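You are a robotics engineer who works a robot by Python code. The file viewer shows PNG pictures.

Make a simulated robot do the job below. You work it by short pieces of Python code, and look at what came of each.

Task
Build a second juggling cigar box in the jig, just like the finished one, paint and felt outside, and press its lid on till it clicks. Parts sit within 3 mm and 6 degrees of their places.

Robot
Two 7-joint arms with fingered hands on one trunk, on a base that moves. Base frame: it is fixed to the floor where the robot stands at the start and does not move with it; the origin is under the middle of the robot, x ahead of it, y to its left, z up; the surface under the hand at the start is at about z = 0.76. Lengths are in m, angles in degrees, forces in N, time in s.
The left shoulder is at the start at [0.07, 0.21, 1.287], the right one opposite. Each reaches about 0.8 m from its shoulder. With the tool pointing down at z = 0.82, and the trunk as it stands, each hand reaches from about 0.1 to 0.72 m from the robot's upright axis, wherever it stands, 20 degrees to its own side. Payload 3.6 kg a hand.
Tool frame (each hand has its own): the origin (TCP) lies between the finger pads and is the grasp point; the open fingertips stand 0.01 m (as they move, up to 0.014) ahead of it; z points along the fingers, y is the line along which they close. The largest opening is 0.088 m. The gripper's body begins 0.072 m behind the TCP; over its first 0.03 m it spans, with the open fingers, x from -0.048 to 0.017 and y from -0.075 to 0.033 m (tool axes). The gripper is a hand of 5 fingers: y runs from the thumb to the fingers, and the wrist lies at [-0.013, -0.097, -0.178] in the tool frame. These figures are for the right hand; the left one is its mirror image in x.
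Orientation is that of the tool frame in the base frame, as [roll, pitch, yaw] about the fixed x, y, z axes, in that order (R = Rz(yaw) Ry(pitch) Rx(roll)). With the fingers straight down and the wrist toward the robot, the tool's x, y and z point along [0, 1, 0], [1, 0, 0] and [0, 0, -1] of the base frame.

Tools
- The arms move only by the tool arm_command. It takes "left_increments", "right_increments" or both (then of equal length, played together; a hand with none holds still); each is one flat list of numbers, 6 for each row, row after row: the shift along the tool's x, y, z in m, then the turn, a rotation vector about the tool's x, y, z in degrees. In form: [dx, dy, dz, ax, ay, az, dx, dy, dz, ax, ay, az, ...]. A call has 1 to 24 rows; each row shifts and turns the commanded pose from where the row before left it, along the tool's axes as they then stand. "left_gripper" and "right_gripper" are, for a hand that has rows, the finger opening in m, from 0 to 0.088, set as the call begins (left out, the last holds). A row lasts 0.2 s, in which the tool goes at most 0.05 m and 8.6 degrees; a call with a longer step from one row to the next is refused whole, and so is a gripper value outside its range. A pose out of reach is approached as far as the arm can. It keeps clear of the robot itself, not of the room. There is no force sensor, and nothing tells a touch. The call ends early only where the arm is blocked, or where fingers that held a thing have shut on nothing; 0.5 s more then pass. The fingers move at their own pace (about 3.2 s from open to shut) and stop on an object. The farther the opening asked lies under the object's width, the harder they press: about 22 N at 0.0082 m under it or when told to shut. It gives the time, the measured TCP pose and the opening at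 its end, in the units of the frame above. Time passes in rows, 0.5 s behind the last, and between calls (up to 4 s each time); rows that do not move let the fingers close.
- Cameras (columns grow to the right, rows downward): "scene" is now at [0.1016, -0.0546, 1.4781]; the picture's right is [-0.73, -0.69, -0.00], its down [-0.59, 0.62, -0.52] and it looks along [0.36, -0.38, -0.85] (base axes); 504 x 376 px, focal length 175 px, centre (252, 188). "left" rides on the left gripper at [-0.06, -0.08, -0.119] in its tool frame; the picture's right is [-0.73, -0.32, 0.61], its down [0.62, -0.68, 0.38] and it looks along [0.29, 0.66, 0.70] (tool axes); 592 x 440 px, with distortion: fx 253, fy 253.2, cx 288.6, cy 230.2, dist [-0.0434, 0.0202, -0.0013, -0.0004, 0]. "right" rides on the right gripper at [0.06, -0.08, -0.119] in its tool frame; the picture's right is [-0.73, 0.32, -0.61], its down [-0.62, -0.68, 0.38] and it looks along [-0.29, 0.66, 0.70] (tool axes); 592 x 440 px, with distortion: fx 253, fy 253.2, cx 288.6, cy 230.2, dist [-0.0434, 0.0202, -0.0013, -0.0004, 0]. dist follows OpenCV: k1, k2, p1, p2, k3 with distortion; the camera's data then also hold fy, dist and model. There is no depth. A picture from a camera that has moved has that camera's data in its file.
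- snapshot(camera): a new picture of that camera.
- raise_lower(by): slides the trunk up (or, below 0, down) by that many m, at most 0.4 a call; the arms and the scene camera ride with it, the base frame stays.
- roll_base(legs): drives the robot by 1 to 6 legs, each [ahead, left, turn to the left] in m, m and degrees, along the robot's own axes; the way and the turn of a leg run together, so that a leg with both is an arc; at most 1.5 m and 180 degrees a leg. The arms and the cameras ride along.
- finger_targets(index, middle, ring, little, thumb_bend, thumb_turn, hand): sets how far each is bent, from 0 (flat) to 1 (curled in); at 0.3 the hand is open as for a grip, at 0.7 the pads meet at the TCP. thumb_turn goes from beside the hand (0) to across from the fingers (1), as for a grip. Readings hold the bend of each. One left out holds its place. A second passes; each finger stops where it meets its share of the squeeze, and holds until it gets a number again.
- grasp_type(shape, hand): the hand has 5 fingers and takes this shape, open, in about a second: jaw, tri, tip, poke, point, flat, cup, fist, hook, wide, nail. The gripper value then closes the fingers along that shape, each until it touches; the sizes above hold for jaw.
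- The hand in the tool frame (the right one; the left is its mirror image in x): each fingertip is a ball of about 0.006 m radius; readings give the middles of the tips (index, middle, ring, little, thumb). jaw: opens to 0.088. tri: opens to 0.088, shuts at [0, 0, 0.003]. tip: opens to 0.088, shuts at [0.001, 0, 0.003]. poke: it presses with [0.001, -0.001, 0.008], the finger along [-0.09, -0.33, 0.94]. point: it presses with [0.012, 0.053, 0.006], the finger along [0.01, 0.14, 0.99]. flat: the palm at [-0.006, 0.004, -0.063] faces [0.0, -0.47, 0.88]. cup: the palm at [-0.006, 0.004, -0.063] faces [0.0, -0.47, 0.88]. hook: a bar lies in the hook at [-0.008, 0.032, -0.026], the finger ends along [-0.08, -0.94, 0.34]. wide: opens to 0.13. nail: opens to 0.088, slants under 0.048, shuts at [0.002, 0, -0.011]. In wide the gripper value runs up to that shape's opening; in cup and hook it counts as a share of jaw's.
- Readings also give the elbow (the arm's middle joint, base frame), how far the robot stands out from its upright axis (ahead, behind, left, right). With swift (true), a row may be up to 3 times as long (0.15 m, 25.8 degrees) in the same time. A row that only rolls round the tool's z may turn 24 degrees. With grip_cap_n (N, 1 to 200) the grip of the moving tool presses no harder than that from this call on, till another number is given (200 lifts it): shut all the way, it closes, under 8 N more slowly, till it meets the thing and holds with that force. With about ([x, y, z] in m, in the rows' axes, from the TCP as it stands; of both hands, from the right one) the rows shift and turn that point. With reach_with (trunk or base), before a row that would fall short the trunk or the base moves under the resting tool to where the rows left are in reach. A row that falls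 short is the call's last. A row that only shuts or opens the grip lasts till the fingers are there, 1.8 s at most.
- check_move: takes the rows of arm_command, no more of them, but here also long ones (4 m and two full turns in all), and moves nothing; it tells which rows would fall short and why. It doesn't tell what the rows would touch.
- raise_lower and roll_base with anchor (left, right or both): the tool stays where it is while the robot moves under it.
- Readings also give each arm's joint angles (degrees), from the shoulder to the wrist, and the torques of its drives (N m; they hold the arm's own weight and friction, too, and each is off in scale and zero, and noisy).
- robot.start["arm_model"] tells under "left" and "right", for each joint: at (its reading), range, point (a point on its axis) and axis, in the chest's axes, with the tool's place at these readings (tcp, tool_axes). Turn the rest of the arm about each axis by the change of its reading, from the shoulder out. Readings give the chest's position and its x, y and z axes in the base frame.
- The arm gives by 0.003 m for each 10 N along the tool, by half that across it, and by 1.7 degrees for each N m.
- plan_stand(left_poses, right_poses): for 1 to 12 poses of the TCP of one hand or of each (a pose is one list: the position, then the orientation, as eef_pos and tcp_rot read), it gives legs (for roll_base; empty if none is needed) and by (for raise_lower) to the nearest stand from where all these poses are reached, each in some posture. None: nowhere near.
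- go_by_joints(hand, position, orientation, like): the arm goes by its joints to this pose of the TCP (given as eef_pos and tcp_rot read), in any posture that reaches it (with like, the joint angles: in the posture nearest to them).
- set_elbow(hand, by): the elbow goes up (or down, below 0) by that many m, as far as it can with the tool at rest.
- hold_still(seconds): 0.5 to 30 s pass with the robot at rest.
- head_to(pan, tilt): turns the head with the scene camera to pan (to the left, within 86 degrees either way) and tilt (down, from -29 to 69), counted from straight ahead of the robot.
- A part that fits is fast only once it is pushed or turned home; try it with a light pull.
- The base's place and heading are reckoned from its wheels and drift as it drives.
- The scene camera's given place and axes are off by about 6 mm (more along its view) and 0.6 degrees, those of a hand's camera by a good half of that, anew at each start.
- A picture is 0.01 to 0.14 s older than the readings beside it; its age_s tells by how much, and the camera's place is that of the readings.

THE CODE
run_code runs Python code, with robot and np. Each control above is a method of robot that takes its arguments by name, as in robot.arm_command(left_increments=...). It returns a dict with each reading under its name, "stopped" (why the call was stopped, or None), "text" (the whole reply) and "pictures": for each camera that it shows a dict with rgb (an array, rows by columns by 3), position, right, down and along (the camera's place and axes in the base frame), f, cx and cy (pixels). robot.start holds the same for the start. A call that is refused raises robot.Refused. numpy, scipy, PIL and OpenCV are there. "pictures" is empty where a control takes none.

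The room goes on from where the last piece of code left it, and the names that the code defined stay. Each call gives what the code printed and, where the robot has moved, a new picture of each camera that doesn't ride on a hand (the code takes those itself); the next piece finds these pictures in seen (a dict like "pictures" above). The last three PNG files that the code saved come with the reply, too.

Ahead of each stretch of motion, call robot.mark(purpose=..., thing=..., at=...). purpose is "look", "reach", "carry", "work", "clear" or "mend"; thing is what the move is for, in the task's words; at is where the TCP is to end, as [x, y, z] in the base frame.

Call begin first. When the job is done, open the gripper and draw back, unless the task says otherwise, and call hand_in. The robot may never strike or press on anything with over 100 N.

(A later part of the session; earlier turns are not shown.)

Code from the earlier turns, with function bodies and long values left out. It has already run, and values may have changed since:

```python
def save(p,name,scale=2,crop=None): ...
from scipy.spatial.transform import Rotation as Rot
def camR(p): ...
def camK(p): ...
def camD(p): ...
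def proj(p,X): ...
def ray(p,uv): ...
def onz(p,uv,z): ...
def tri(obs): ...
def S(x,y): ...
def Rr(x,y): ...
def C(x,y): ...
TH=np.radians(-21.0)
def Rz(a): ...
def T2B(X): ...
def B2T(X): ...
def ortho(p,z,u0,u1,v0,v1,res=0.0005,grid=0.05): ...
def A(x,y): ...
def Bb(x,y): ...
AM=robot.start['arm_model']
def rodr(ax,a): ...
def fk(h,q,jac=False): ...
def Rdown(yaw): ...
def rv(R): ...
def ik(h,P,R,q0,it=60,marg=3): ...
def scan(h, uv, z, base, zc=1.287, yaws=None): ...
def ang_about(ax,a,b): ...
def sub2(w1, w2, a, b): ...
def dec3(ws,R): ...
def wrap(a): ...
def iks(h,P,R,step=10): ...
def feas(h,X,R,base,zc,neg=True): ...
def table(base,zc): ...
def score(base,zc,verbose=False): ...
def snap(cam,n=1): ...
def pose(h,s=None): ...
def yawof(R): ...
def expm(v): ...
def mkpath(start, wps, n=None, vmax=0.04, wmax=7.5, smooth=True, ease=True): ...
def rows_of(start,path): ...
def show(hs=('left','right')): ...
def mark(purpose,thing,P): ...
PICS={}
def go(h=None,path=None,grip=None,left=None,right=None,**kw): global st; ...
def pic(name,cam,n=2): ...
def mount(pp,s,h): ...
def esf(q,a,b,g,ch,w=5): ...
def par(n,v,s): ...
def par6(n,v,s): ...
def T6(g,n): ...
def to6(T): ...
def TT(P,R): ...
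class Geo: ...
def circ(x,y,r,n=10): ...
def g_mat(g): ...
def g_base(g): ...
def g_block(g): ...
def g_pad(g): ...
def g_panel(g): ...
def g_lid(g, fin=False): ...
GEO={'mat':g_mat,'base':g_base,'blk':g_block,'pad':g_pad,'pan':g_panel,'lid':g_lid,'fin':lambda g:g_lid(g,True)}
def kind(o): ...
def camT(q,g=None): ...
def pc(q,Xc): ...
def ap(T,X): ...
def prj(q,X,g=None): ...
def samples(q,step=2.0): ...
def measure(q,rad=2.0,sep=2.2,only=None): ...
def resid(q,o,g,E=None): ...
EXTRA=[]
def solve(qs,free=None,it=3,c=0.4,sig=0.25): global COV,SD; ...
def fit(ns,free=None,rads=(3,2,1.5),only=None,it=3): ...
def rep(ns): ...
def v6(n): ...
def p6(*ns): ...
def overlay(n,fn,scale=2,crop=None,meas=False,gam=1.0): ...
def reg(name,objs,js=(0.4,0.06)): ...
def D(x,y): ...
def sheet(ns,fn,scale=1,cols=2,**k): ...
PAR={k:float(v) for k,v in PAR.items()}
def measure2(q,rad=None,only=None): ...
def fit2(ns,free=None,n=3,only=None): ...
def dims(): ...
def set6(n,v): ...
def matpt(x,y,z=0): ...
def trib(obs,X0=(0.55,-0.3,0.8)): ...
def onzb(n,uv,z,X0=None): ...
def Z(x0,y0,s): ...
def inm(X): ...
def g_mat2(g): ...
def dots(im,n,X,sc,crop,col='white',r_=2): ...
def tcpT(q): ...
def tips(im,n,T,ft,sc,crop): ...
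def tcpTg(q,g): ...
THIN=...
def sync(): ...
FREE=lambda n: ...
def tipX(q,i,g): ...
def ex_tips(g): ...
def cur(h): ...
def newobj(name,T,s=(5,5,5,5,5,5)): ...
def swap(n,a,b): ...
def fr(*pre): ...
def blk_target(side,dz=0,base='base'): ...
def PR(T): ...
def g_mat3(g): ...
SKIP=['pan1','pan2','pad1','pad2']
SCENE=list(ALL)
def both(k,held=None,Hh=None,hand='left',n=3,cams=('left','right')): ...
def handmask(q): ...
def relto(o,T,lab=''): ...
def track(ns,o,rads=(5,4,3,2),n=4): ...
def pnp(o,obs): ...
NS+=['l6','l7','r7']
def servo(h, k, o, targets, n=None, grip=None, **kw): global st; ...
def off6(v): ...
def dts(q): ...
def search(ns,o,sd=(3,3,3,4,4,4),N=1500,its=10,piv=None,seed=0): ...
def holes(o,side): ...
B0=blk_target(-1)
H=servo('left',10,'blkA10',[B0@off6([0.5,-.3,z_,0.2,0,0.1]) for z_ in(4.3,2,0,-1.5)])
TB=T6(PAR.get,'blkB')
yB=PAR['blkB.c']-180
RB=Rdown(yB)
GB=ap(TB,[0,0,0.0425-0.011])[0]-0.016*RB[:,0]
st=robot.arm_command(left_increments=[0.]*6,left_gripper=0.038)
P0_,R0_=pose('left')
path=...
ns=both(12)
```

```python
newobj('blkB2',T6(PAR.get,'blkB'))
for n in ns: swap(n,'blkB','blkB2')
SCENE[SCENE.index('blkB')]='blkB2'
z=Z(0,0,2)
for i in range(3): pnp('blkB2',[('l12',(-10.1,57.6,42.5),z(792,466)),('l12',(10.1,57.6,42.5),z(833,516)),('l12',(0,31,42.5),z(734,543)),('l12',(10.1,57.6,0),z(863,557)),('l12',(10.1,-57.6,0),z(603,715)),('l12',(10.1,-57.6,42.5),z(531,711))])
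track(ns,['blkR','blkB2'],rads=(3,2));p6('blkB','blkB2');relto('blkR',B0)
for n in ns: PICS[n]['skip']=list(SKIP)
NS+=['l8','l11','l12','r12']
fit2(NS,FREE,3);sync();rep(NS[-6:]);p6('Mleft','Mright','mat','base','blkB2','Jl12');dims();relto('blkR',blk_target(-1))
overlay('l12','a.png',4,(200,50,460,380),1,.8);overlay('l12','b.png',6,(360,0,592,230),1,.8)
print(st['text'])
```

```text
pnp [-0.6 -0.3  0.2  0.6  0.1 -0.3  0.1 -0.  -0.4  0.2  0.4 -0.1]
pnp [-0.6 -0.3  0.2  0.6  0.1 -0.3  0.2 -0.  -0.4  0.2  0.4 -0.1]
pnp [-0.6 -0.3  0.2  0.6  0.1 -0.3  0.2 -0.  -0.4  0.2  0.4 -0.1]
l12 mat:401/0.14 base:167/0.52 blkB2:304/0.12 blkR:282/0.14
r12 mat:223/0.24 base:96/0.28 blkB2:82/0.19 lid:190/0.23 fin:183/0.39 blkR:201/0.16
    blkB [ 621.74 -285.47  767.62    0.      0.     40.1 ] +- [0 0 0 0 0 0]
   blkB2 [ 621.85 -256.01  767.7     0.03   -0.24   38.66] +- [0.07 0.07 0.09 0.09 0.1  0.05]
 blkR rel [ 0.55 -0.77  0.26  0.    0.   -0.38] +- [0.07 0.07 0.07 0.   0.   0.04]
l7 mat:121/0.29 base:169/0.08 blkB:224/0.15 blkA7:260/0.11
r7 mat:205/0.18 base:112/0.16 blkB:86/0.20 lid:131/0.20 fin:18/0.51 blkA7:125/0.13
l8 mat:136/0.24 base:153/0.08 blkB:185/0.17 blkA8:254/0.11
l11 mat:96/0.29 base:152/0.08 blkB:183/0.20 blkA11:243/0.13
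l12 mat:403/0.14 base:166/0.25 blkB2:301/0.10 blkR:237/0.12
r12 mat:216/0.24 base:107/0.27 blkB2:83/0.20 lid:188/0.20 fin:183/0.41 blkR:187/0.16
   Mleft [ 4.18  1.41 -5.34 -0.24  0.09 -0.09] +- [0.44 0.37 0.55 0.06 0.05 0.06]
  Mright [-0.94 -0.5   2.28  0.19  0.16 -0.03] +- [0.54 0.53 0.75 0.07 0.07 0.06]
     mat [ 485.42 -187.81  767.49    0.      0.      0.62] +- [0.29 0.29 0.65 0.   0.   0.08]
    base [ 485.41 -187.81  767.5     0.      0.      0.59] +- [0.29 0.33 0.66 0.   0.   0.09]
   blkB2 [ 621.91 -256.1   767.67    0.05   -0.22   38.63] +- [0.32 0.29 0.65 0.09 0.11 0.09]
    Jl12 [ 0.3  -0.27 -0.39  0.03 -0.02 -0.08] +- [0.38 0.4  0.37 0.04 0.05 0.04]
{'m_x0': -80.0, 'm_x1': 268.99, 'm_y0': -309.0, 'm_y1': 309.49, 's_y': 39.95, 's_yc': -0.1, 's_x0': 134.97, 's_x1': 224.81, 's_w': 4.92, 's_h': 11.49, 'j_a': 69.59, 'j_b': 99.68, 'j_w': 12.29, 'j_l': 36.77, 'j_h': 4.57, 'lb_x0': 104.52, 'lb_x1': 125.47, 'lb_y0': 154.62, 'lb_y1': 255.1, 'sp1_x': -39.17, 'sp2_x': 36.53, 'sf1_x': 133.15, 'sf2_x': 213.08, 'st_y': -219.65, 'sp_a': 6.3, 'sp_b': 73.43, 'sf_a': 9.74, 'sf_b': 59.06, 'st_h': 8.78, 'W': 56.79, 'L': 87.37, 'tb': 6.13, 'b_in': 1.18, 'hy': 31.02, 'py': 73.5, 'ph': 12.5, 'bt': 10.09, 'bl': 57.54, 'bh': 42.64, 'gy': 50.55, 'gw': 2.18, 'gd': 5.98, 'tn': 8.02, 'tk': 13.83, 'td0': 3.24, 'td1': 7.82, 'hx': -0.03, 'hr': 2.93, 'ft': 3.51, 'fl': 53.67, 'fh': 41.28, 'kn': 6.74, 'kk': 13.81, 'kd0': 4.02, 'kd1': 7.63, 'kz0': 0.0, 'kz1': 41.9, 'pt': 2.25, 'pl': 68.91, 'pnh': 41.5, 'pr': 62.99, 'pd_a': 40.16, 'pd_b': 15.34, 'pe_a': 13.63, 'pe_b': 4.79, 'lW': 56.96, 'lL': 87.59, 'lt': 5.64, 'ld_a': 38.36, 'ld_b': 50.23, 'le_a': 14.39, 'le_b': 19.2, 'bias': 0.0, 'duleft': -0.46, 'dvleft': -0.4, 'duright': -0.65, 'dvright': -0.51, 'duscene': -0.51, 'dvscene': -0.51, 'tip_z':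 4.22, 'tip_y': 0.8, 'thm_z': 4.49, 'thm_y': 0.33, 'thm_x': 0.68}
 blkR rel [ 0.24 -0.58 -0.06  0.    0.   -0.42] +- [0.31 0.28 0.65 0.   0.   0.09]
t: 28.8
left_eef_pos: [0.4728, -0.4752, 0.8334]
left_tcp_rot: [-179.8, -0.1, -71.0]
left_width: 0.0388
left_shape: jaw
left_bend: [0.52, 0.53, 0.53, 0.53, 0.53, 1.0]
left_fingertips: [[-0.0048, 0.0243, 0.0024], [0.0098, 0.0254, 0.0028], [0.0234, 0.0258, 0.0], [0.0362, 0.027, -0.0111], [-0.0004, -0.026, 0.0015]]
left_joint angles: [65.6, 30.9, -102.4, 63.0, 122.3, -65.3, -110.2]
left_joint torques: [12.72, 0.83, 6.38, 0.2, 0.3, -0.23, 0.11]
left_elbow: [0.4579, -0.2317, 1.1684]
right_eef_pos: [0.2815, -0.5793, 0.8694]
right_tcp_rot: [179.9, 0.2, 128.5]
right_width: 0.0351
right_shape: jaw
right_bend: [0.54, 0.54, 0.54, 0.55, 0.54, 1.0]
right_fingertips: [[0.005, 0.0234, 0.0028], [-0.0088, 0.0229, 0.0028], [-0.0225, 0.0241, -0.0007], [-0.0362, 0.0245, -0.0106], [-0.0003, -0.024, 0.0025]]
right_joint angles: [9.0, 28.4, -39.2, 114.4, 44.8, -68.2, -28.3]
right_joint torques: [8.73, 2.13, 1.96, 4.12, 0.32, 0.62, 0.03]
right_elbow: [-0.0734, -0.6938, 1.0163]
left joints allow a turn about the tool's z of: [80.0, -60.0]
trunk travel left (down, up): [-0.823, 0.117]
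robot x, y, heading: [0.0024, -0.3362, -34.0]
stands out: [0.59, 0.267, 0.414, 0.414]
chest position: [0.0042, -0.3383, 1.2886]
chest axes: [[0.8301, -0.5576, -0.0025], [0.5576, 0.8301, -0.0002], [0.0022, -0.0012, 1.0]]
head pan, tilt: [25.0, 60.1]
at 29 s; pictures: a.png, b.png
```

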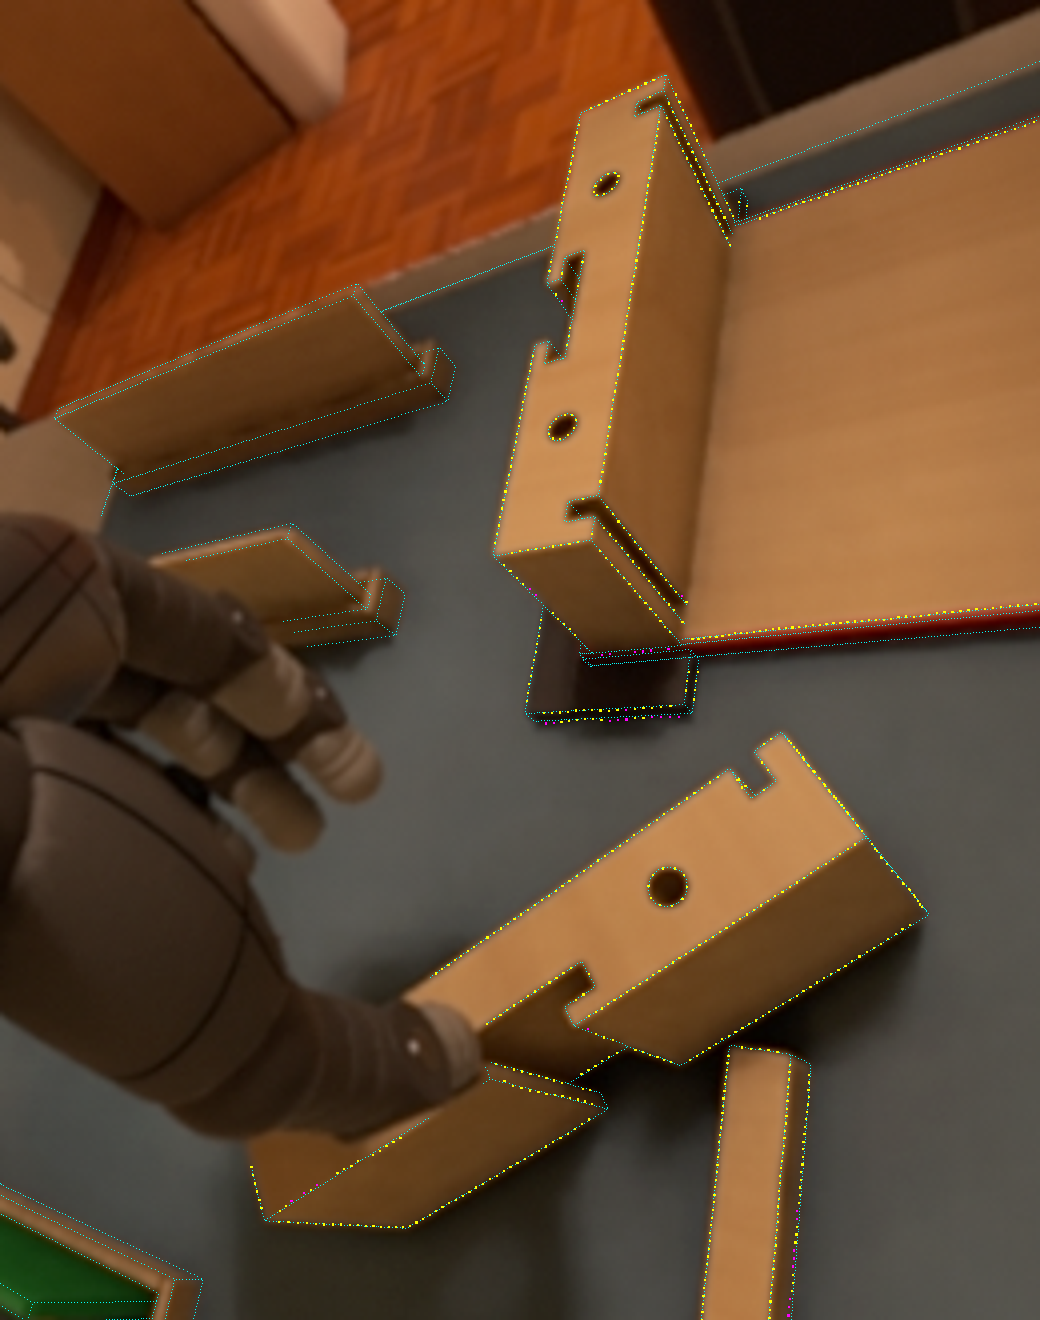

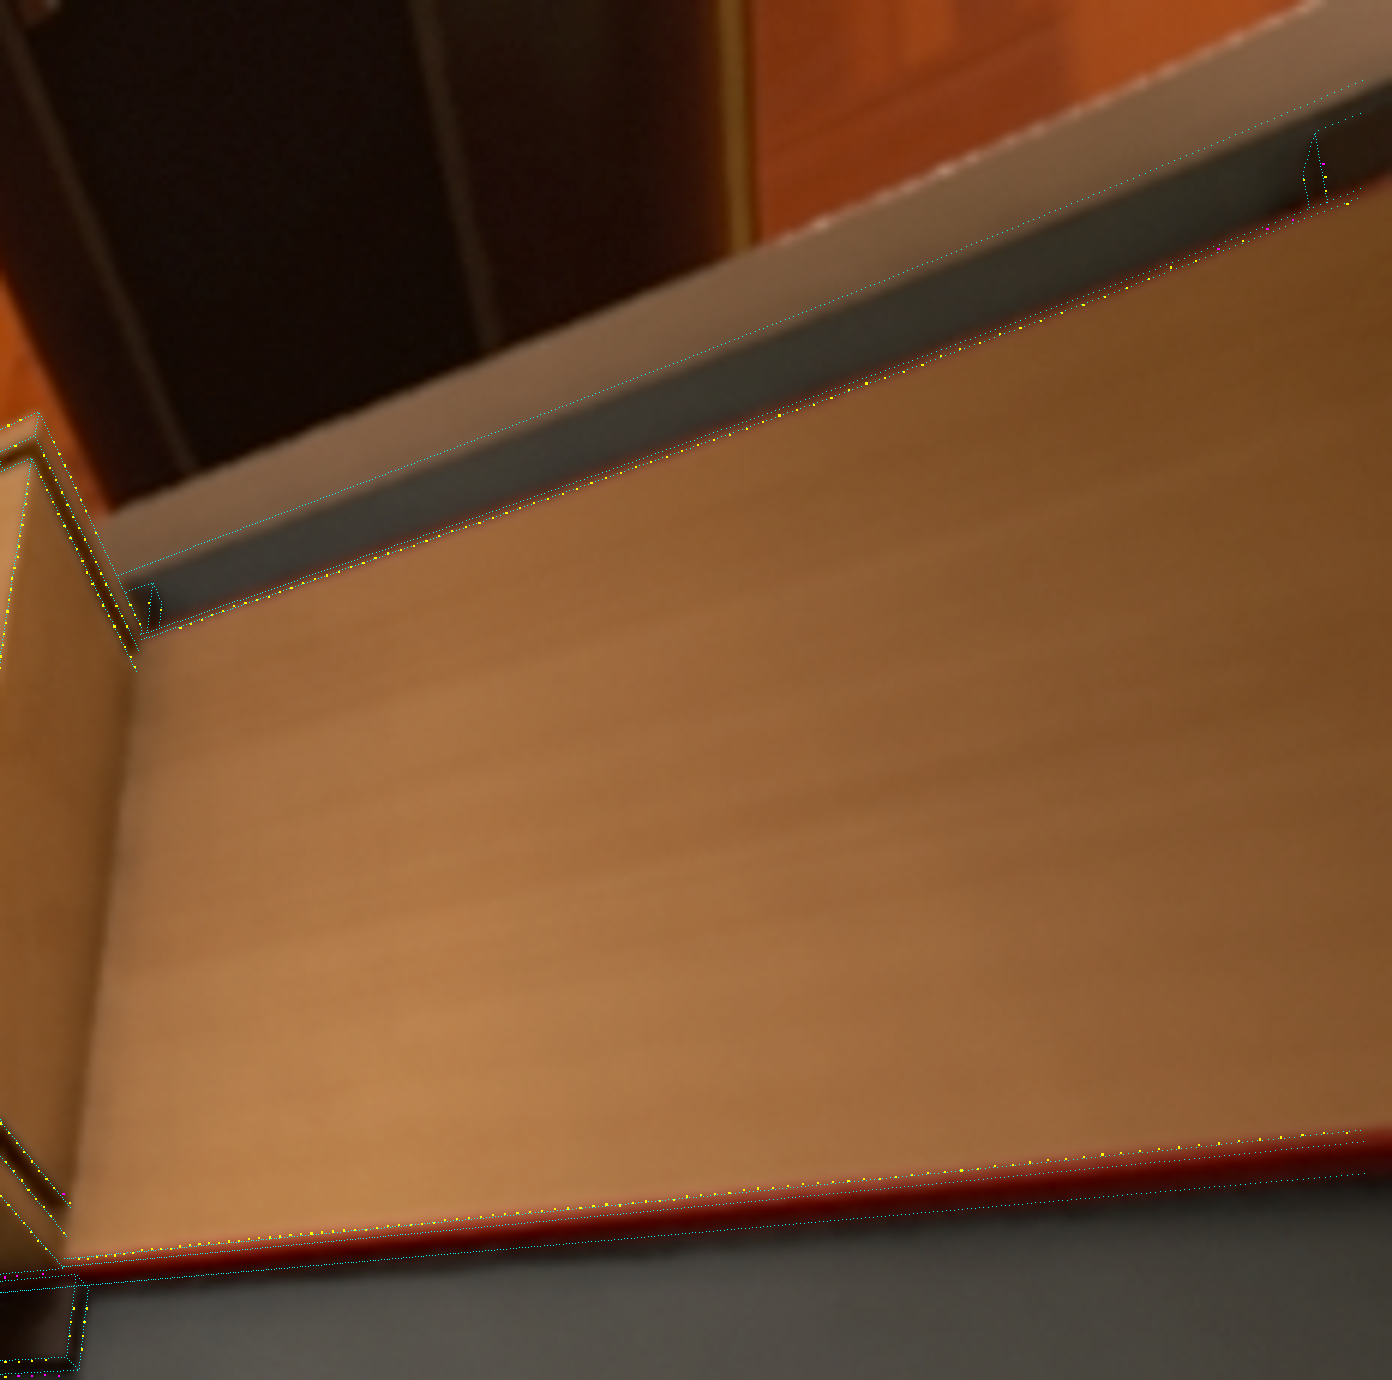

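```python
def simq(h,path,q=None):
    q=np.array(st[h+'_joint angles'] if q is None else q,float);Rc=np.array(st['chest axes']).T;c0=np.array(st['chest position']);out=[q.copy()]
    rg=np.array(AM[h]['range'])
    for P,R in path:
        Pc=Rc.T@(T2B(P)-c0);Rr_=Rc.T@Rz(TH)@R
        for k in range(12):
            p_,R_,pts,J=fk(h,q,True);e=np.r_[Pc-p_,0.25*rv(Rr_@R_.T)];J=J*np.array([1,1,1,.25,.25,.25])[:,None]
            if np.linalg.norm(e)<1e-4: break
            w=np.ones(7)
            for _ in range(3):
                Jw=J*w;dq=np.degrees(Jw.T@np.linalg.solve(Jw@Jw.T+2e-5*np.eye(6),e))*w
                bad=((q<=rg[:,0])&(dq<0))|((q>=rg[:,1])&(dq>0))
                if not bad.any():break
                w[bad]=0
            q=np.clip(q+dq,rg[:,0],rg[:,1])
        out.append(q.copy())
    return np.array(out)
from scipy.ndimage import gaussian_filter1d
def plan(h,wps,vmax=0.035,wmax=7,qmax=8,start=None,rnd=5,verbose=True):
    s0=start or pose(h);fine=mkpath(s0,wps,vmax=0.003,wmax=0.8,ease=False)
    Ps=np.array([s0[0]]+[x[0] for x in fine]);Qs=Rot.from_matrix([s0[1]]+[x[1] for x in fine]).as_quat()
    for i in range(1,len(Qs)):
        if Qs[i]@Qs[i-1]<0: Qs[i]*=-1
    if rnd and len(Ps)>8:
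        sm=lambda A:gaussian_filter1d(np.pad(A,((30,30),(0,0)),mode='reflect',reflect_type='odd'),rnd,axis=0)[30:-30]
        Ps=sm(Ps);Qs=sm(Qs)
    Rs=Rot.from_quat(Qs).as_matrix();fine=list(zip(Ps[1:],Rs[1:]));Q=simq(h,[s0]+fine)[1:]
    c=np.maximum.reduce([np.linalg.norm(np.diff(Ps,axis=0),axis=1)/vmax,np.array([np.degrees(np.linalg.norm(rv(a.T@b))) for a,b in zip(Rs[:-1],Rs[1:])])/wmax,abs(np.diff(Q,axis=0)).max(1)/qmax])
    cs=np.cumsum(c);n=int(np.ceil(cs[-1]))+1;w=np.ones(n)
    if n>=4: w[0]=w[-1]=.5
    idx=np.searchsorted(cs,np.cumsum(w)/w.sum()*cs[-1]-1e-9).clip(0,len(fine)-1)
    if verbose: print('rows',n,'q end',np.round(Q[-1]),'min|q6| %.0f'%abs(Q[:,5]).min())
    return [fine[i] for i in idx]
TB=T6(PAR.get,'blkB2');yB=PAR['blkB2.c']-180-2.5
RB=Rdown(yB);GB=ap(TB,[0,0.016,0.0425-0.011])[0]
mark('reach','second end block',GB)
path=plan('left',[(GB+[0,0,0.034],RB),(GB,RB)],vmax=0.012,rnd=1.5)
go('left',path);show(['left']);print(GB,cur('left')[0])
st=robot.arm_command(left_increments=[0.]*6,left_gripper=0.010);show(['left']);print(st['left_fingertips'])
SCENE.remove('blkB2')
ns=both(13,'blkB13',np.eye(4));set6('blkB13',v6('blkB2'));search(ns,'blkB13');track(ns,'blkB13',rads=(2,));relto('blkB13',TB)
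overlay('l13','a.png',3,(150,50,500,400),1,.8)
```

```text
rows 7 q end [  62.   29. -102.   54.  123.  -68. -120.] min|q6| 65
t 30.5 stopped None chest [0.0043, -0.3383, 1.2886]
left [ 0.6108 -0.2429  0.7992] yaw -143.6 z [-0.0004 -0.0024 -1.    ] w 0.0388 q [60.8, 29.5, -100.6, 54.4, 121.4, -68.8, -120.1] tau [12.21, 1.48, 5.87, -0.15, 0.29, -0.36, 0.07]
[ 0.6118 -0.2437  0.7992] [ 0.6118 -0.2423  0.7988]
t 32.0 stopped None chest [0.0043, -0.3382, 1.2886]
left [ 0.6108 -0.2432  0.7991] yaw -143.7 z [ 0.0021 -0.0028 -1.    ] w 0.0156 q [60.8, 29.5, -100.6, 54.5, 121.3, -68.7, -120.1] tau [12.5, 2.07, 5.85, -0.07, 0.38, -0.45, 0.04]
[[-0.0046, 0.0154, 0.003], [0.0091, 0.0132, 0.003], [0.0227, 0.0111, 0.0], [0.0363, 0.0103, -0.0107], [-0.0022, -0.013, 0.0019]]
search [ 0.5  1.9  0.4 -0.4 -1.7  7.7] cost 0.55
l13 mat:491/0.24 base:251/0.39 blkR:262/0.18 blkB13:174/0.17
r13 mat:187/0.24 base:102/0.30 lid:188/0.20 fin:176/0.39 blkR:183/0.16 blkB13:50/0.21
 blkB13 rel [ 2.66  1.2   0.25  0.1  -1.45  7.25] +- [0.07 0.09 0.08 0.07 0.14 0.07]
at 32 s; pictures: scene, a.png
```

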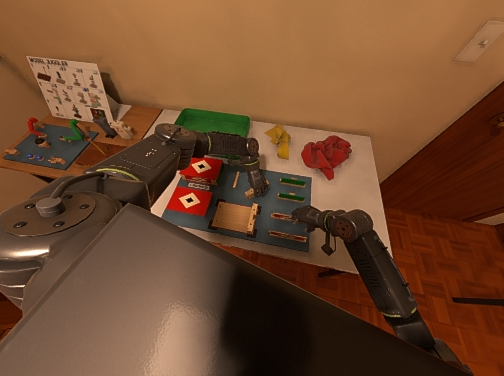

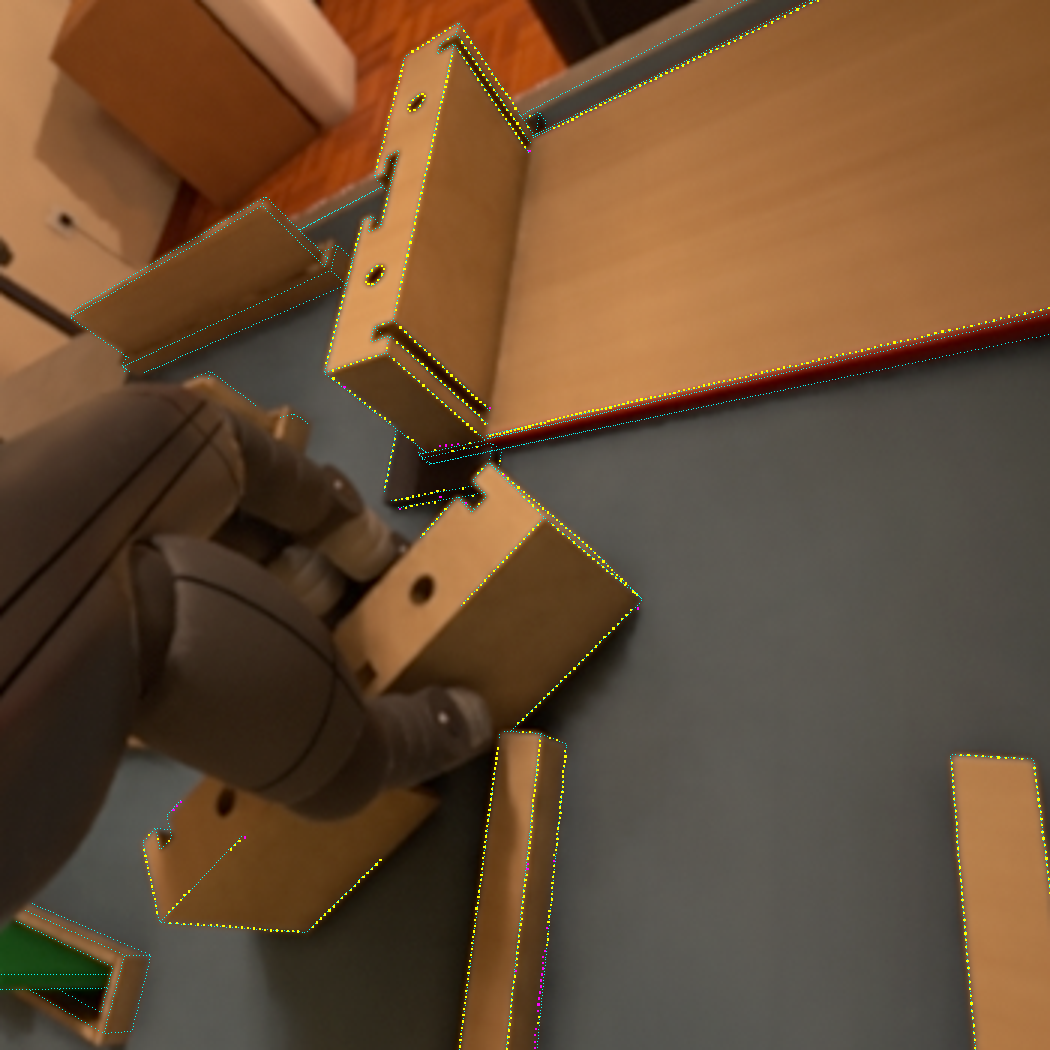

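```python
H=np.linalg.inv(tcpT(PICS['l13']))@T6(PAR.get,'blkB13')
Pt,Rt=PR(blk_target(1,0.032)@np.linalg.inv(H));print(Pt,yawof(Rt),Rt[:,2])
P0_,R0_=pose('left')
path=plan('left',[(P0_+[-0.002,-0.002,0.045],R0_),(P0_+[-0.015,0.04,0.08],Rdown(-135)),(Pt+[0.005,0,0.04],Rt),(Pt,Rt)])
print(np.round(simq('left',path)))
print(robot.check_move(left_increments=rows_of(pose('left'),path))['text'])
```

```text
[ 0.4695 -0.1126  0.8352] -98.86039147104948 [ 0.0028 -0.0291 -0.9996]
rows 11 q end [  55.   77. -108.  109.  118.  -26.  -90.] min|q6| 26
[[  61.   30. -101.   54.  121.  -69. -120.]
 [  63.   31. -101.   59.  121.  -68. -117.]
 [  66.   36. -101.   67.  120.  -68. -113.]
 [  67.   41. -101.   74.  120.  -66. -108.]
 [  68.   48. -101.   82.  120.  -63. -104.]
 [  68.   54. -102.   89.  119.  -58.  -99.]
 [  67.   61. -103.   96.  118.  -52.  -94.]
 [  65.   67. -104.  102.  117.  -46.  -90.]
 [  64.   73. -105.  108.  115.  -40.  -87.]
 [  61.   78. -107.  113.  114.  -34.  -84.]
 [  57.   78. -108.  111.  116.  -28.  -87.]
 [  55.   77. -108.  109.  118.  -26.  -90.]]
every row is in reach
left fingertips at the last pose, as now bent (base frame): [[0.387, -0.283, 0.832], [0.4, -0.288, 0.832], [0.414, -0.294, 0.835], [0.425, -0.3, 0.845], [0.404, -0.26, 0.833]]
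at 32 s; pictures: scene
```

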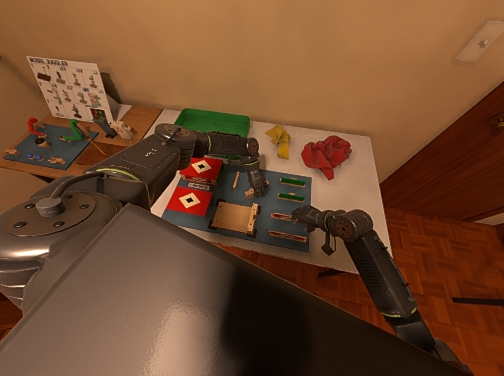

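```python
Pt,Rt=PR(blk_target(1,0.045)@np.linalg.inv(H))
path=plan('left',[(P0_+[-0.002,-0.002,0.05],R0_),(P0_+[-0.015,0.04,0.085],Rdown(-135)),(Pt+[0.005,0,0.035],Rt),(Pt,Rt)],qmax=6.5)
mark('carry','second end block',PR(blk_target(1)@np.linalg.inv(H))[0])
go('left',path);show(['left'])
ns=both(14,'blkB14',H);search(ns,'blkB14');track(ns,'blkB14',rads=(2,));relto('blkB14',blk_target(1));relto('blkB14',tcpT(PICS['l14'])@H,'slip')
overlay('l14','a.png',2,None,1,.8);overlay('l14','b.png',10,(265,235,385,345),0,.7);overlay('r14','c.png',7,(170,0,330,130),1,.7)
```

```text
rows 12 q end [  57.   78. -109.  111.  116.  -27.  -87.] min|q6| 27
t 35.0 stopped None chest [0.0025, -0.336, 1.2889]
left [ 0.4707 -0.1095  0.8471] yaw -99.2 z [-0.001  -0.0281 -0.9996] w 0.0161 q [56.6, 78.8, -107.5, 111.1, 117.0, -28.4, -88.2] tau [5.29, 5.1, 5.46, 0.77, 0.24, -0.03, 0.04]
search [-0.3 -1.  -0.1  0.4  0.8 -3.8] cost 0.47
l14 mat:386/0.30 base:122/0.67 lid:168/0.50 blkR:106/0.26 blkB14:180/0.20
r14 mat:289/0.23 base:104/0.27 lid:73/0.23 fin:183/0.28 blkR:186/0.14 blkB14:130/0.26
 blkB14 rel [ 2.59 -3.19 44.56  0.67  0.71 -4.05] +- [0.07 0.12 0.13 0.09 0.15 0.08]
slip blkB14 rel [-0.83 -0.87 -0.22  0.47  0.77 -3.89] +- [0.07 0.12 0.13 0.09 0.15 0.08]
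at 35 s; pictures: scene, a.png, b.png, c.png
```

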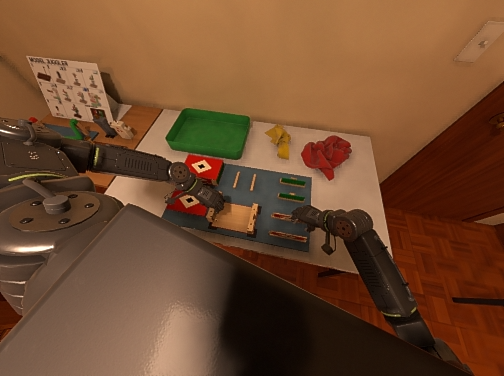

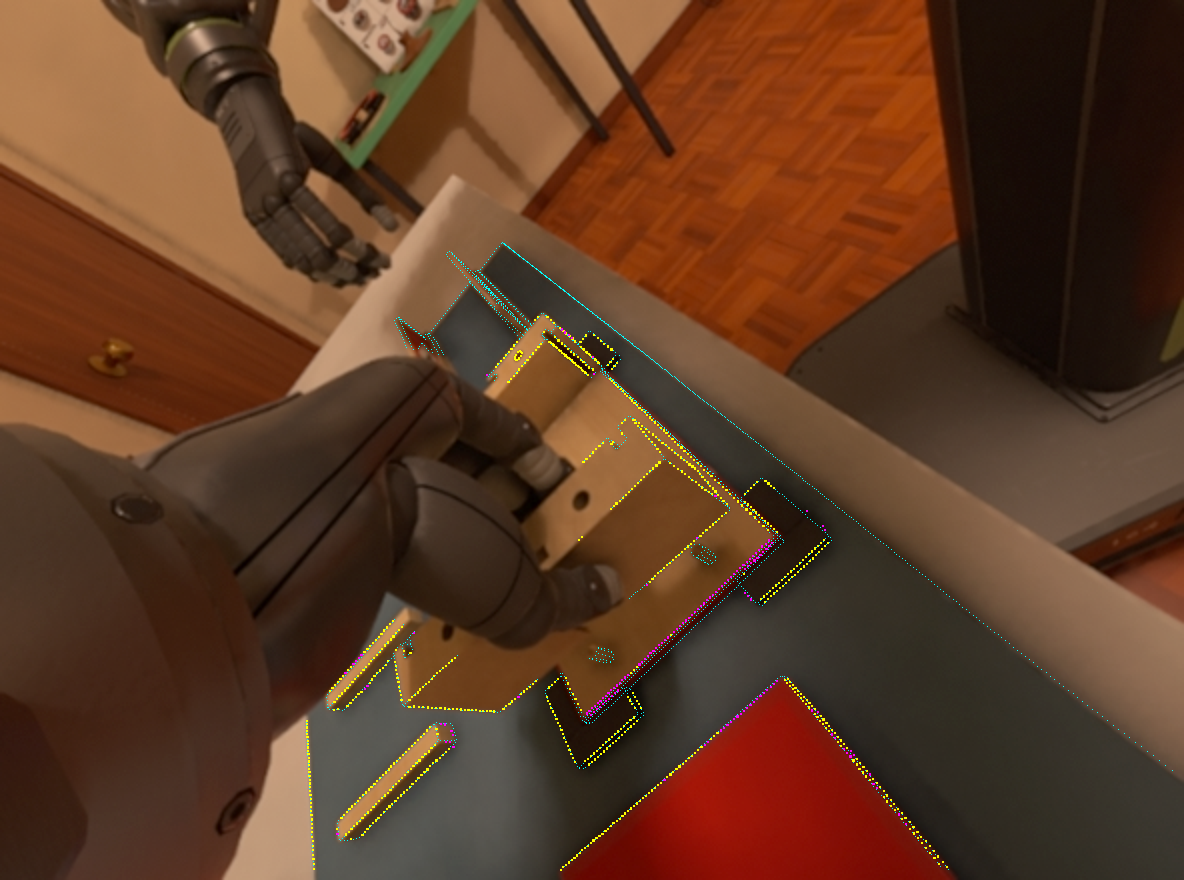

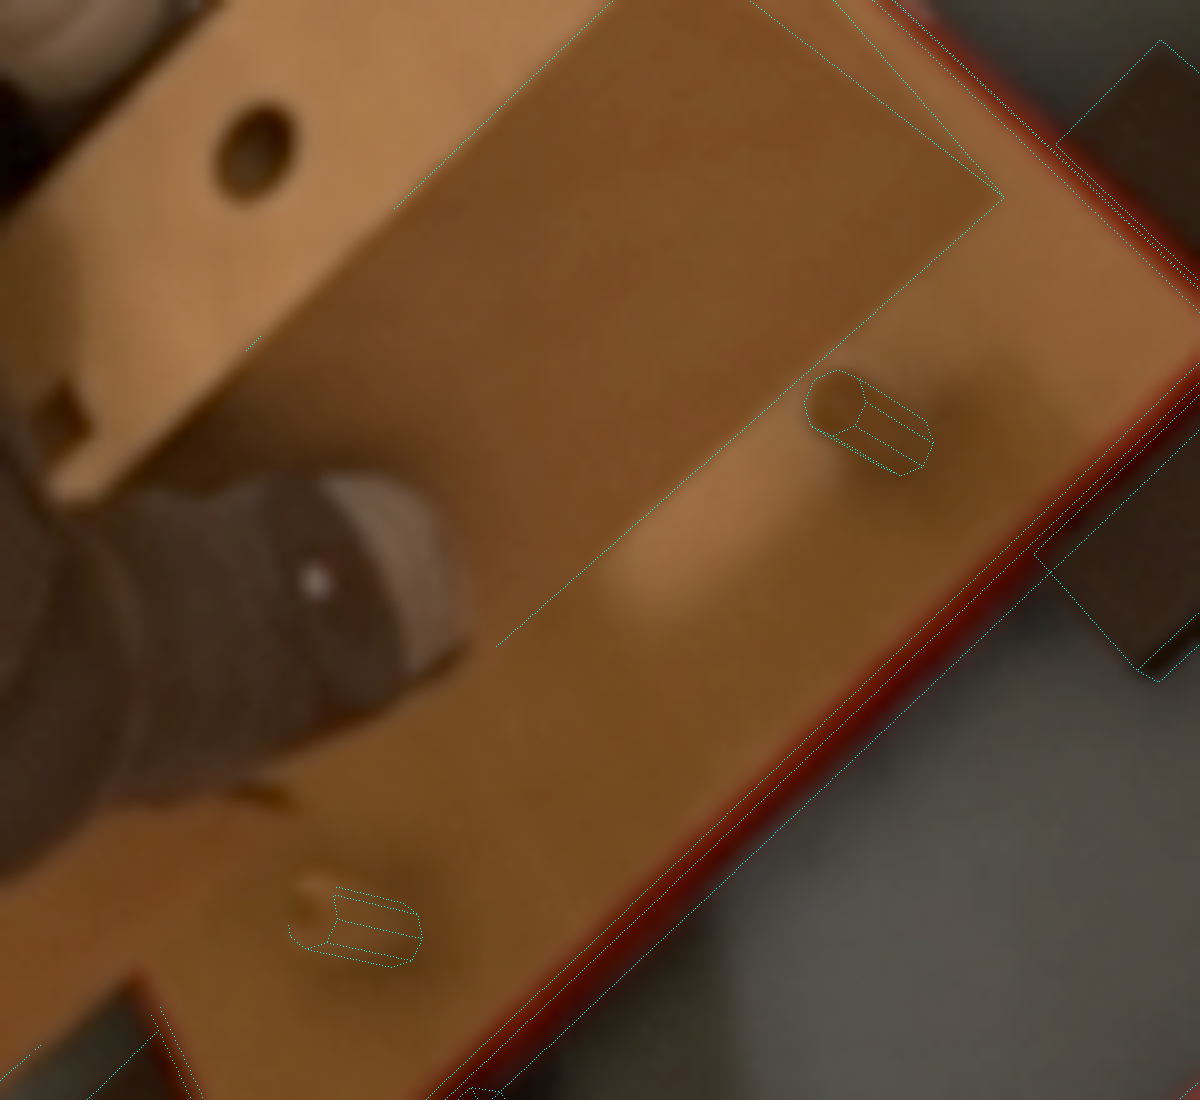

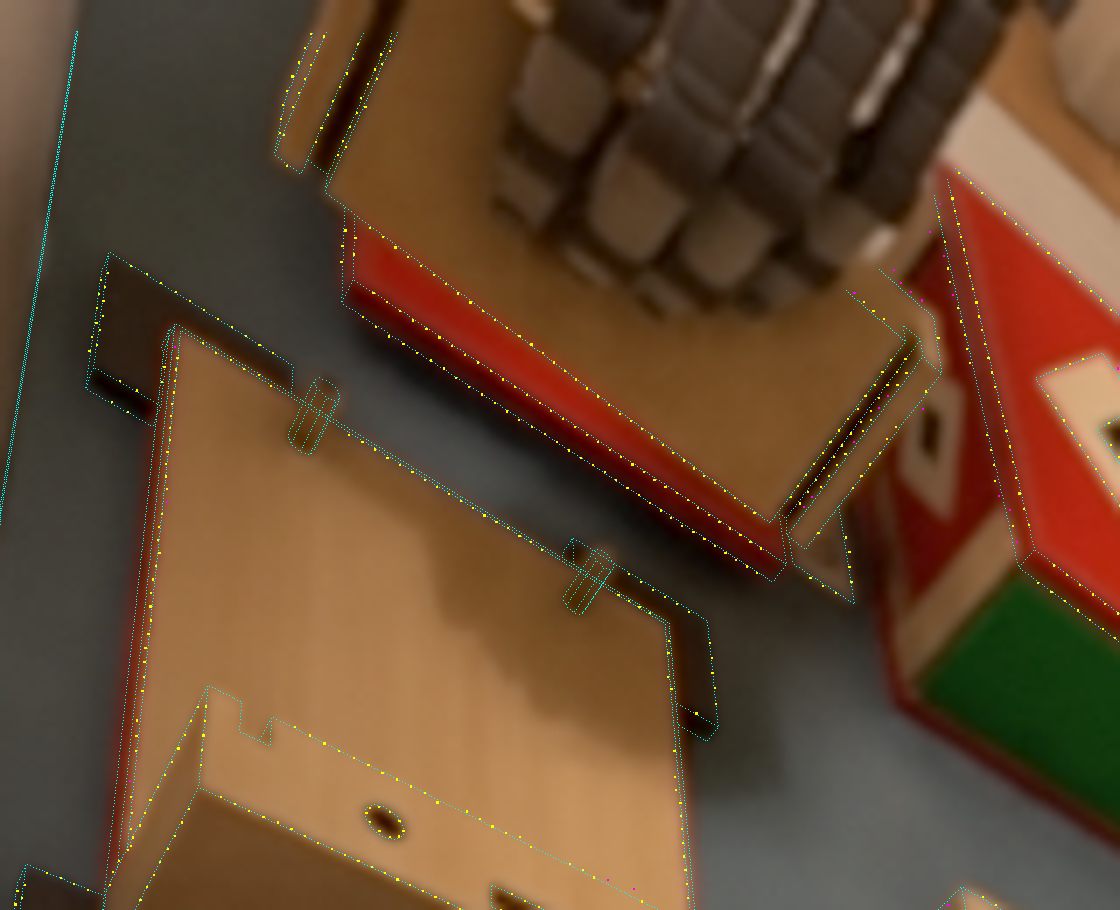

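```python
def g_base2(g):
    G=g_base(g);G.E=[e[:-1]+((1. if i%3==0 else 0),) if i<12 else e for i,e in enumerate(G.E)]
    G.E=[(e[0],e[1],e[2]+g('b_dz'),e[3],e[4],e[5]+g('b_dz'))+e[6:] if 12<=i<16 else e for i,e in enumerate(G.E)];return G
par('b_dz',0.2,0.3);GEO['base']=g_base2
def g_mat4(g):
    G=g_mat3(g);a,b,w,l_,h=g('j_a'),g('j_b'),g('j_w'),g('j_l'),g('j_h')
    for s in(-1,1):
        for t in(-1,1):
            for x0,x1,y0,y1 in((a-l_,a,b-w,b),(a-w,a,b-l_,b)): G.B.append((min(t*x0,t*x1),max(t*x0,t*x1),min(s*y0,s*y1),max(s*y0,s*y1),0,h))
    return G
GEO['mat']=g_mat4;par('j_w',12,0)
newobj('base2',T6(PAR.get,'base'),(.7,.7,5,0,0,.4));PAR['base2.a']=PAR['base2.b']=0
for n in('l11','l12','r12','l13','r13','l14','r14'): swap(n,'base','base2')
SCENE[SCENE.index('base')]='base2'
EXTRA[0]=lambda g:np.array([(g(o+'.z')-g('mat.z'))/0.1 for o in('base','base2','blkA','blkB','blkB2')]+[(g('blkR.z')-g('mat.z')-g('tb'))/.15,(g('W')-g('lW'))/.1,(g('L')-g('lL'))/.1])
NS+=['l13','l14','r14'];NS=[n for n in NS if n not in('s0','s1')]
FREE=lambda n:n[:3] not in('pan','pad') and n not in THIN
fit2(NS,FREE,4);sync();rep(NS);p6('Mleft','Mright','mat','base','base2','lid','Jl14');dims();relto('blkR',blk_target(-1,0,'base2'));relto('blkB14',blk_target(1,0,'base2'))
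overlay('l14','a.png',5,(190,190,430,400),1,.7)
```

```text
l0 mat:203/0.10 blkA:26/0.15 lid:208/0.10 fin:303/0.26
r0 mat:308/0.24 base:281/0.17 blkA:111/0.15 blkB:138/0.18 lid:68/0.12 fin:89/0.10
l1 mat:116/0.23 blkA:95/0.16 blkB:76/0.20
l2 mat:358/0.11 blkA:137/0.15 blkB:239/0.17 fin:137/0.23
l3b mat:370/0.08 blkA:179/0.18 blkB:82/0.12 fin:252/0.18
r2 mat:175/0.15 base:186/0.22 blkA:93/0.19 blkB:138/0.14 fin:45/0.30
r3b mat:264/0.15 base:297/0.23 blkA:108/0.16 blkB:84/0.12 lid:184/0.22 fin:180/0.27
l4 mat:568/0.11 blkA:247/0.17 fin:155/0.19
l5 mat:637/0.09 blkA:273/0.16 fin:124/0.32
l6 mat:636/0.10 blkA6:263/0.13 fin:124/0.17
l7 mat:120/0.22 base:331/0.12 blkB:222/0.13 blkA7:262/0.10
r7 mat:223/0.14 base:227/0.28 blkB:85/0.18 lid:129/0.15 fin:18/0.43 blkA7:124/0.10
l8 mat:132/0.21 base:265/0.09 blkB:185/0.14 blkA8:255/0.09
l11 mat:100/0.14 base2:297/0.07 blkB:186/0.15 blkA11:241/0.12
l12 mat:410/0.14 base2:341/0.16 blkB2:299/0.09 blkR:279/0.12
r12 mat:231/0.18 base2:221/0.32 blkB2:80/0.25 lid:189/0.16 fin:184/0.39 blkR:196/0.12
l13 mat:490/0.23 base2:544/0.17 blkR:297/0.12 blkB13:178/0.11
l14 mat:392/0.25 base2:241/0.08 lid:168/0.34 blkR:116/0.17 blkB14:177/0.13
r14 mat:286/0.15 base2:223/0.32 lid:73/0.18 fin:185/0.22 blkR:198/0.12 blkB14:133/0.23
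   Mleft [ 4.23  1.5  -5.48 -0.28  0.09 -0.13] +- [0.42 0.34 0.51 0.05 0.04 0.05]
  Mright [-0.8  -0.46  2.18  0.19  0.16 -0.06] +- [0.51 0.5  0.69 0.06 0.06 0.06]
     mat [ 485.16 -187.95  767.47    0.      0.      0.67] +- [0.24 0.23 0.63 0.   0.   0.07]
    base [ 485.33 -187.94  767.45    0.      0.      0.65] +- [0.25 0.27 0.63 0.   0.   0.08]
   base2 [ 484.86 -188.21  767.46    0.      0.      0.63] +- [0.24 0.24 0.63 0.   0.   0.07]
     lid [515.33  26.39 780.67   0.     0.     0.77] +- [0.34 0.32 0.63 0.   0.   0.1 ]
    Jl14 [ 0.13  0.97 -1.08 -0.04 -0.   -0.  ] +- [0.32 0.34 0.28 0.04 0.04 0.03]
{'m_x0': -80.0, 'm_x1': 269.17, 'm_y0': -309.0, 'm_y1': 309.64, 's_y': 39.94, 's_yc': -0.05, 's_x0': 135.04, 's_x1': 224.68, 's_w': 4.83, 's_h': 11.7, 'j_a': 69.56, 'j_b': 99.55, 'j_w': 12.0, 'j_l': 36.6, 'j_h': 5.05, 'lb_x0': 104.91, 'lb_x1': 125.39, 'lb_y0': 154.76, 'lb_y1': 254.86, 'sp1_x': -39.17, 'sp2_x': 36.53, 'sf1_x': 133.15, 'sf2_x': 213.08, 'st_y': -219.65, 'sp_a': 6.3, 'sp_b': 73.43, 'sf_a': 9.74, 'sf_b': 59.06, 'st_h': 8.78, 'W': 57.14, 'L': 87.23, 'tb': 6.02, 'b_in': 1.61, 'hy': 30.99, 'py': 73.5, 'ph': 12.5, 'bt': 10.0, 'bl': 57.44, 'bh': 42.88, 'gy': 50.49, 'gw': 2.31, 'gd': 6.02, 'tn': 8.07, 'tk': 13.94, 'td0': 2.96, 'td1': 7.86, 'hx': -0.0, 'hr': 3.11, 'ft': 3.51, 'fl': 53.67, 'fh': 41.28, 'kn': 6.74, 'kk': 13.81, 'kd0': 4.02, 'kd1': 7.63, 'kz0': 0.0, 'kz1': 41.9, 'pt': 2.25, 'pl': 68.91, 'pnh': 41.5, 'pr': 62.99, 'pd_a': 40.16, 'pd_b': 15.34, 'pe_a': 13.63, 'pe_b': 4.79, 'lW': 57.06, 'lL': 87.37, 'lt': 5.7, 'ld_a': 38.04, 'ld_b': 49.84, 'le_a': 14.77, 'le_b': 19.73, 'bias': -0.36, 'duleft': -0.38, 'dvleft': -0.36, 'duright': -0.53, 'dvright': -0.44, 'duscene': -0.5, 'dvscene': -0.5, 'tip_z': 4.17, 'tip_y': 0.69, 'thm_z': 4.46, 'thm_y': 0.23, 'thm_x':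 0.63, 'b_dz': 0.19}
 blkR rel [-0.07 -0.34  0.12  0.    0.   -0.43] +- [0.26 0.24 0.63 0.   0.   0.07]
 blkB14 rel [ 2.9  -3.3  44.81  0.65  0.72 -3.94] +- [0.26 0.27 0.63 0.09 0.15 0.1 ]
at 35 s; pictures: a.png
```

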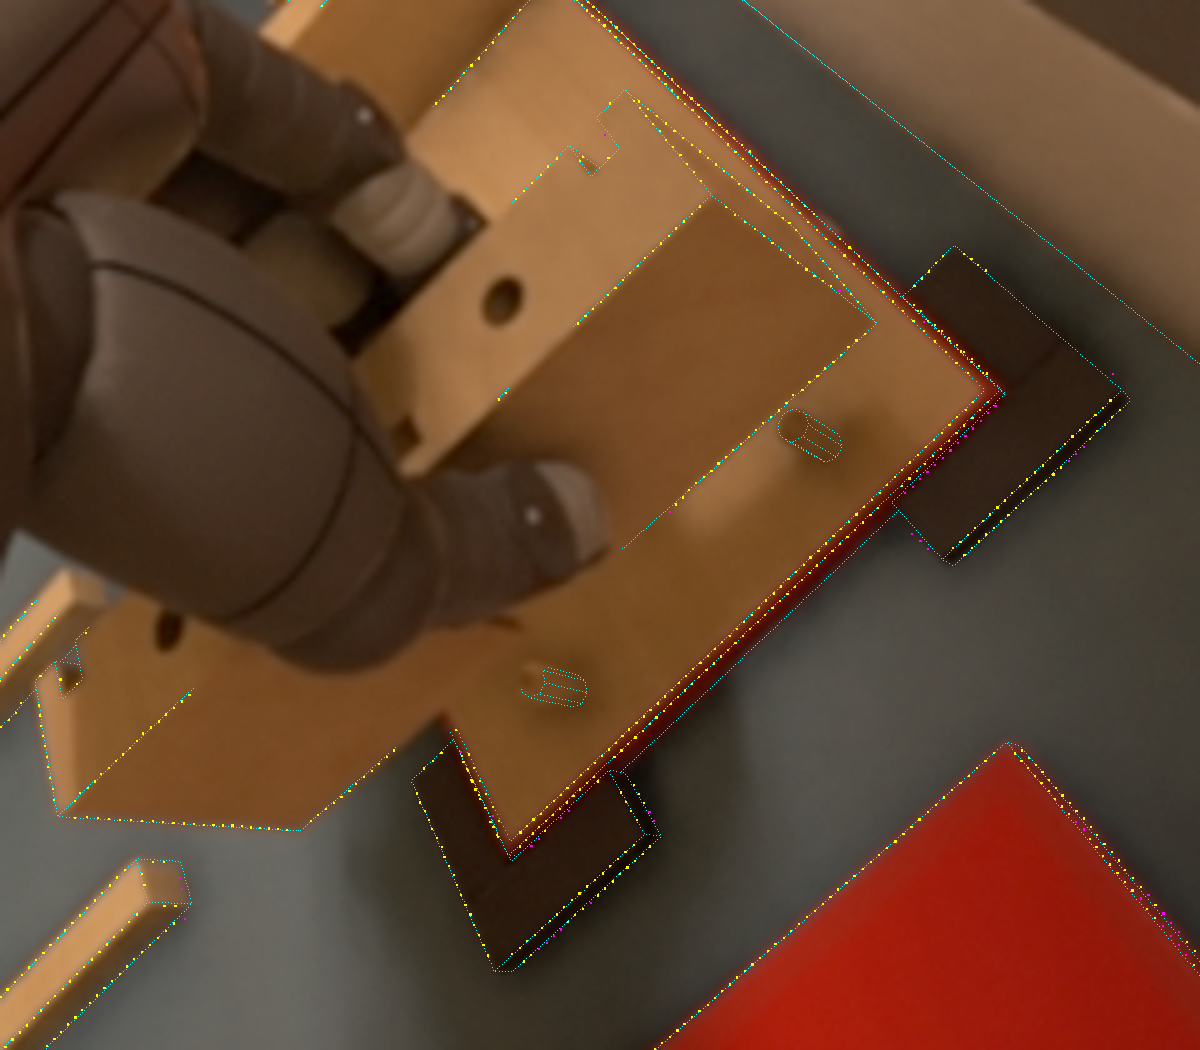

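```python
BASE='base2'
def blk_target(side,dz=0,base=None): return T6(PAR.get,base or BASE)@TT([0,side*PAR['py']/1000,PAR['tb']/1000+dz],Rz(side*np.pi/2))
B1=blk_target(1)
H=servo('left',14,'blkB14',[blk_target(1,0.030),blk_target(1,0.017)],n=5)
def look(k,o,H,target,hand='left',srch=True,cams=('left','right')):
    global ns
    ns=both(k,o,H,hand,cams=cams)
    fit(ns,fr(*['J'+n for n in ns]),rads=(3,2),only=SCENE)
    if srch: search(ns,o)
    track(ns,o,rads=(2,) if kind(o) in('blk','lid') else ());relto(o,tcpT(PICS[hand[0]+str(k)])@H,'slip');return relto(o,target)
look(15,'blkB15',H,B1);holes('blkB15',1)
overlay('l15','a.png',4,(190,170,440,400),1,.7)
```

```text
t 36.5 stopped None chest [0.003, -0.3366, 1.2868]
left [ 0.4671 -0.1153  0.8204] yaw -95.2 z [ 0.0109 -0.015  -0.9998] w 0.0159 q [57.4, 75.3, -113.5, 108.8, 118.4, -20.5, -87.9] tau [5.72, 4.84, 5.15, 1.28, 0.11, -0.05, 0.08]
search [ 0.6  0.4 -0.2  0.1  0.6 -1.5] cost 0.45
l15 mat:326/0.28 base2:251/0.14 lid:152/0.29 blkR:123/0.14 blkB15:176/0.12
r15 mat:259/0.12 base2:211/0.34 fin:187/0.24 blkR:199/0.12 blkB15:151/0.18
slip blkB15 rel [-0.21 -0.04 -0.13  0.06  0.67 -1.64] +- [0.06 0.09 0.08 0.07 0.13 0.06]
 blkB15 rel [-1.02 -0.57 16.84  0.09  0.85 -1.72] +- [0.06 0.09 0.08 0.07 0.13 0.06]
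hole mouths vs pegs [[-1.95, -0.56, 16.8], [-0.09, -0.59, 16.89]]
at 37 s; pictures: scene, a.png
```

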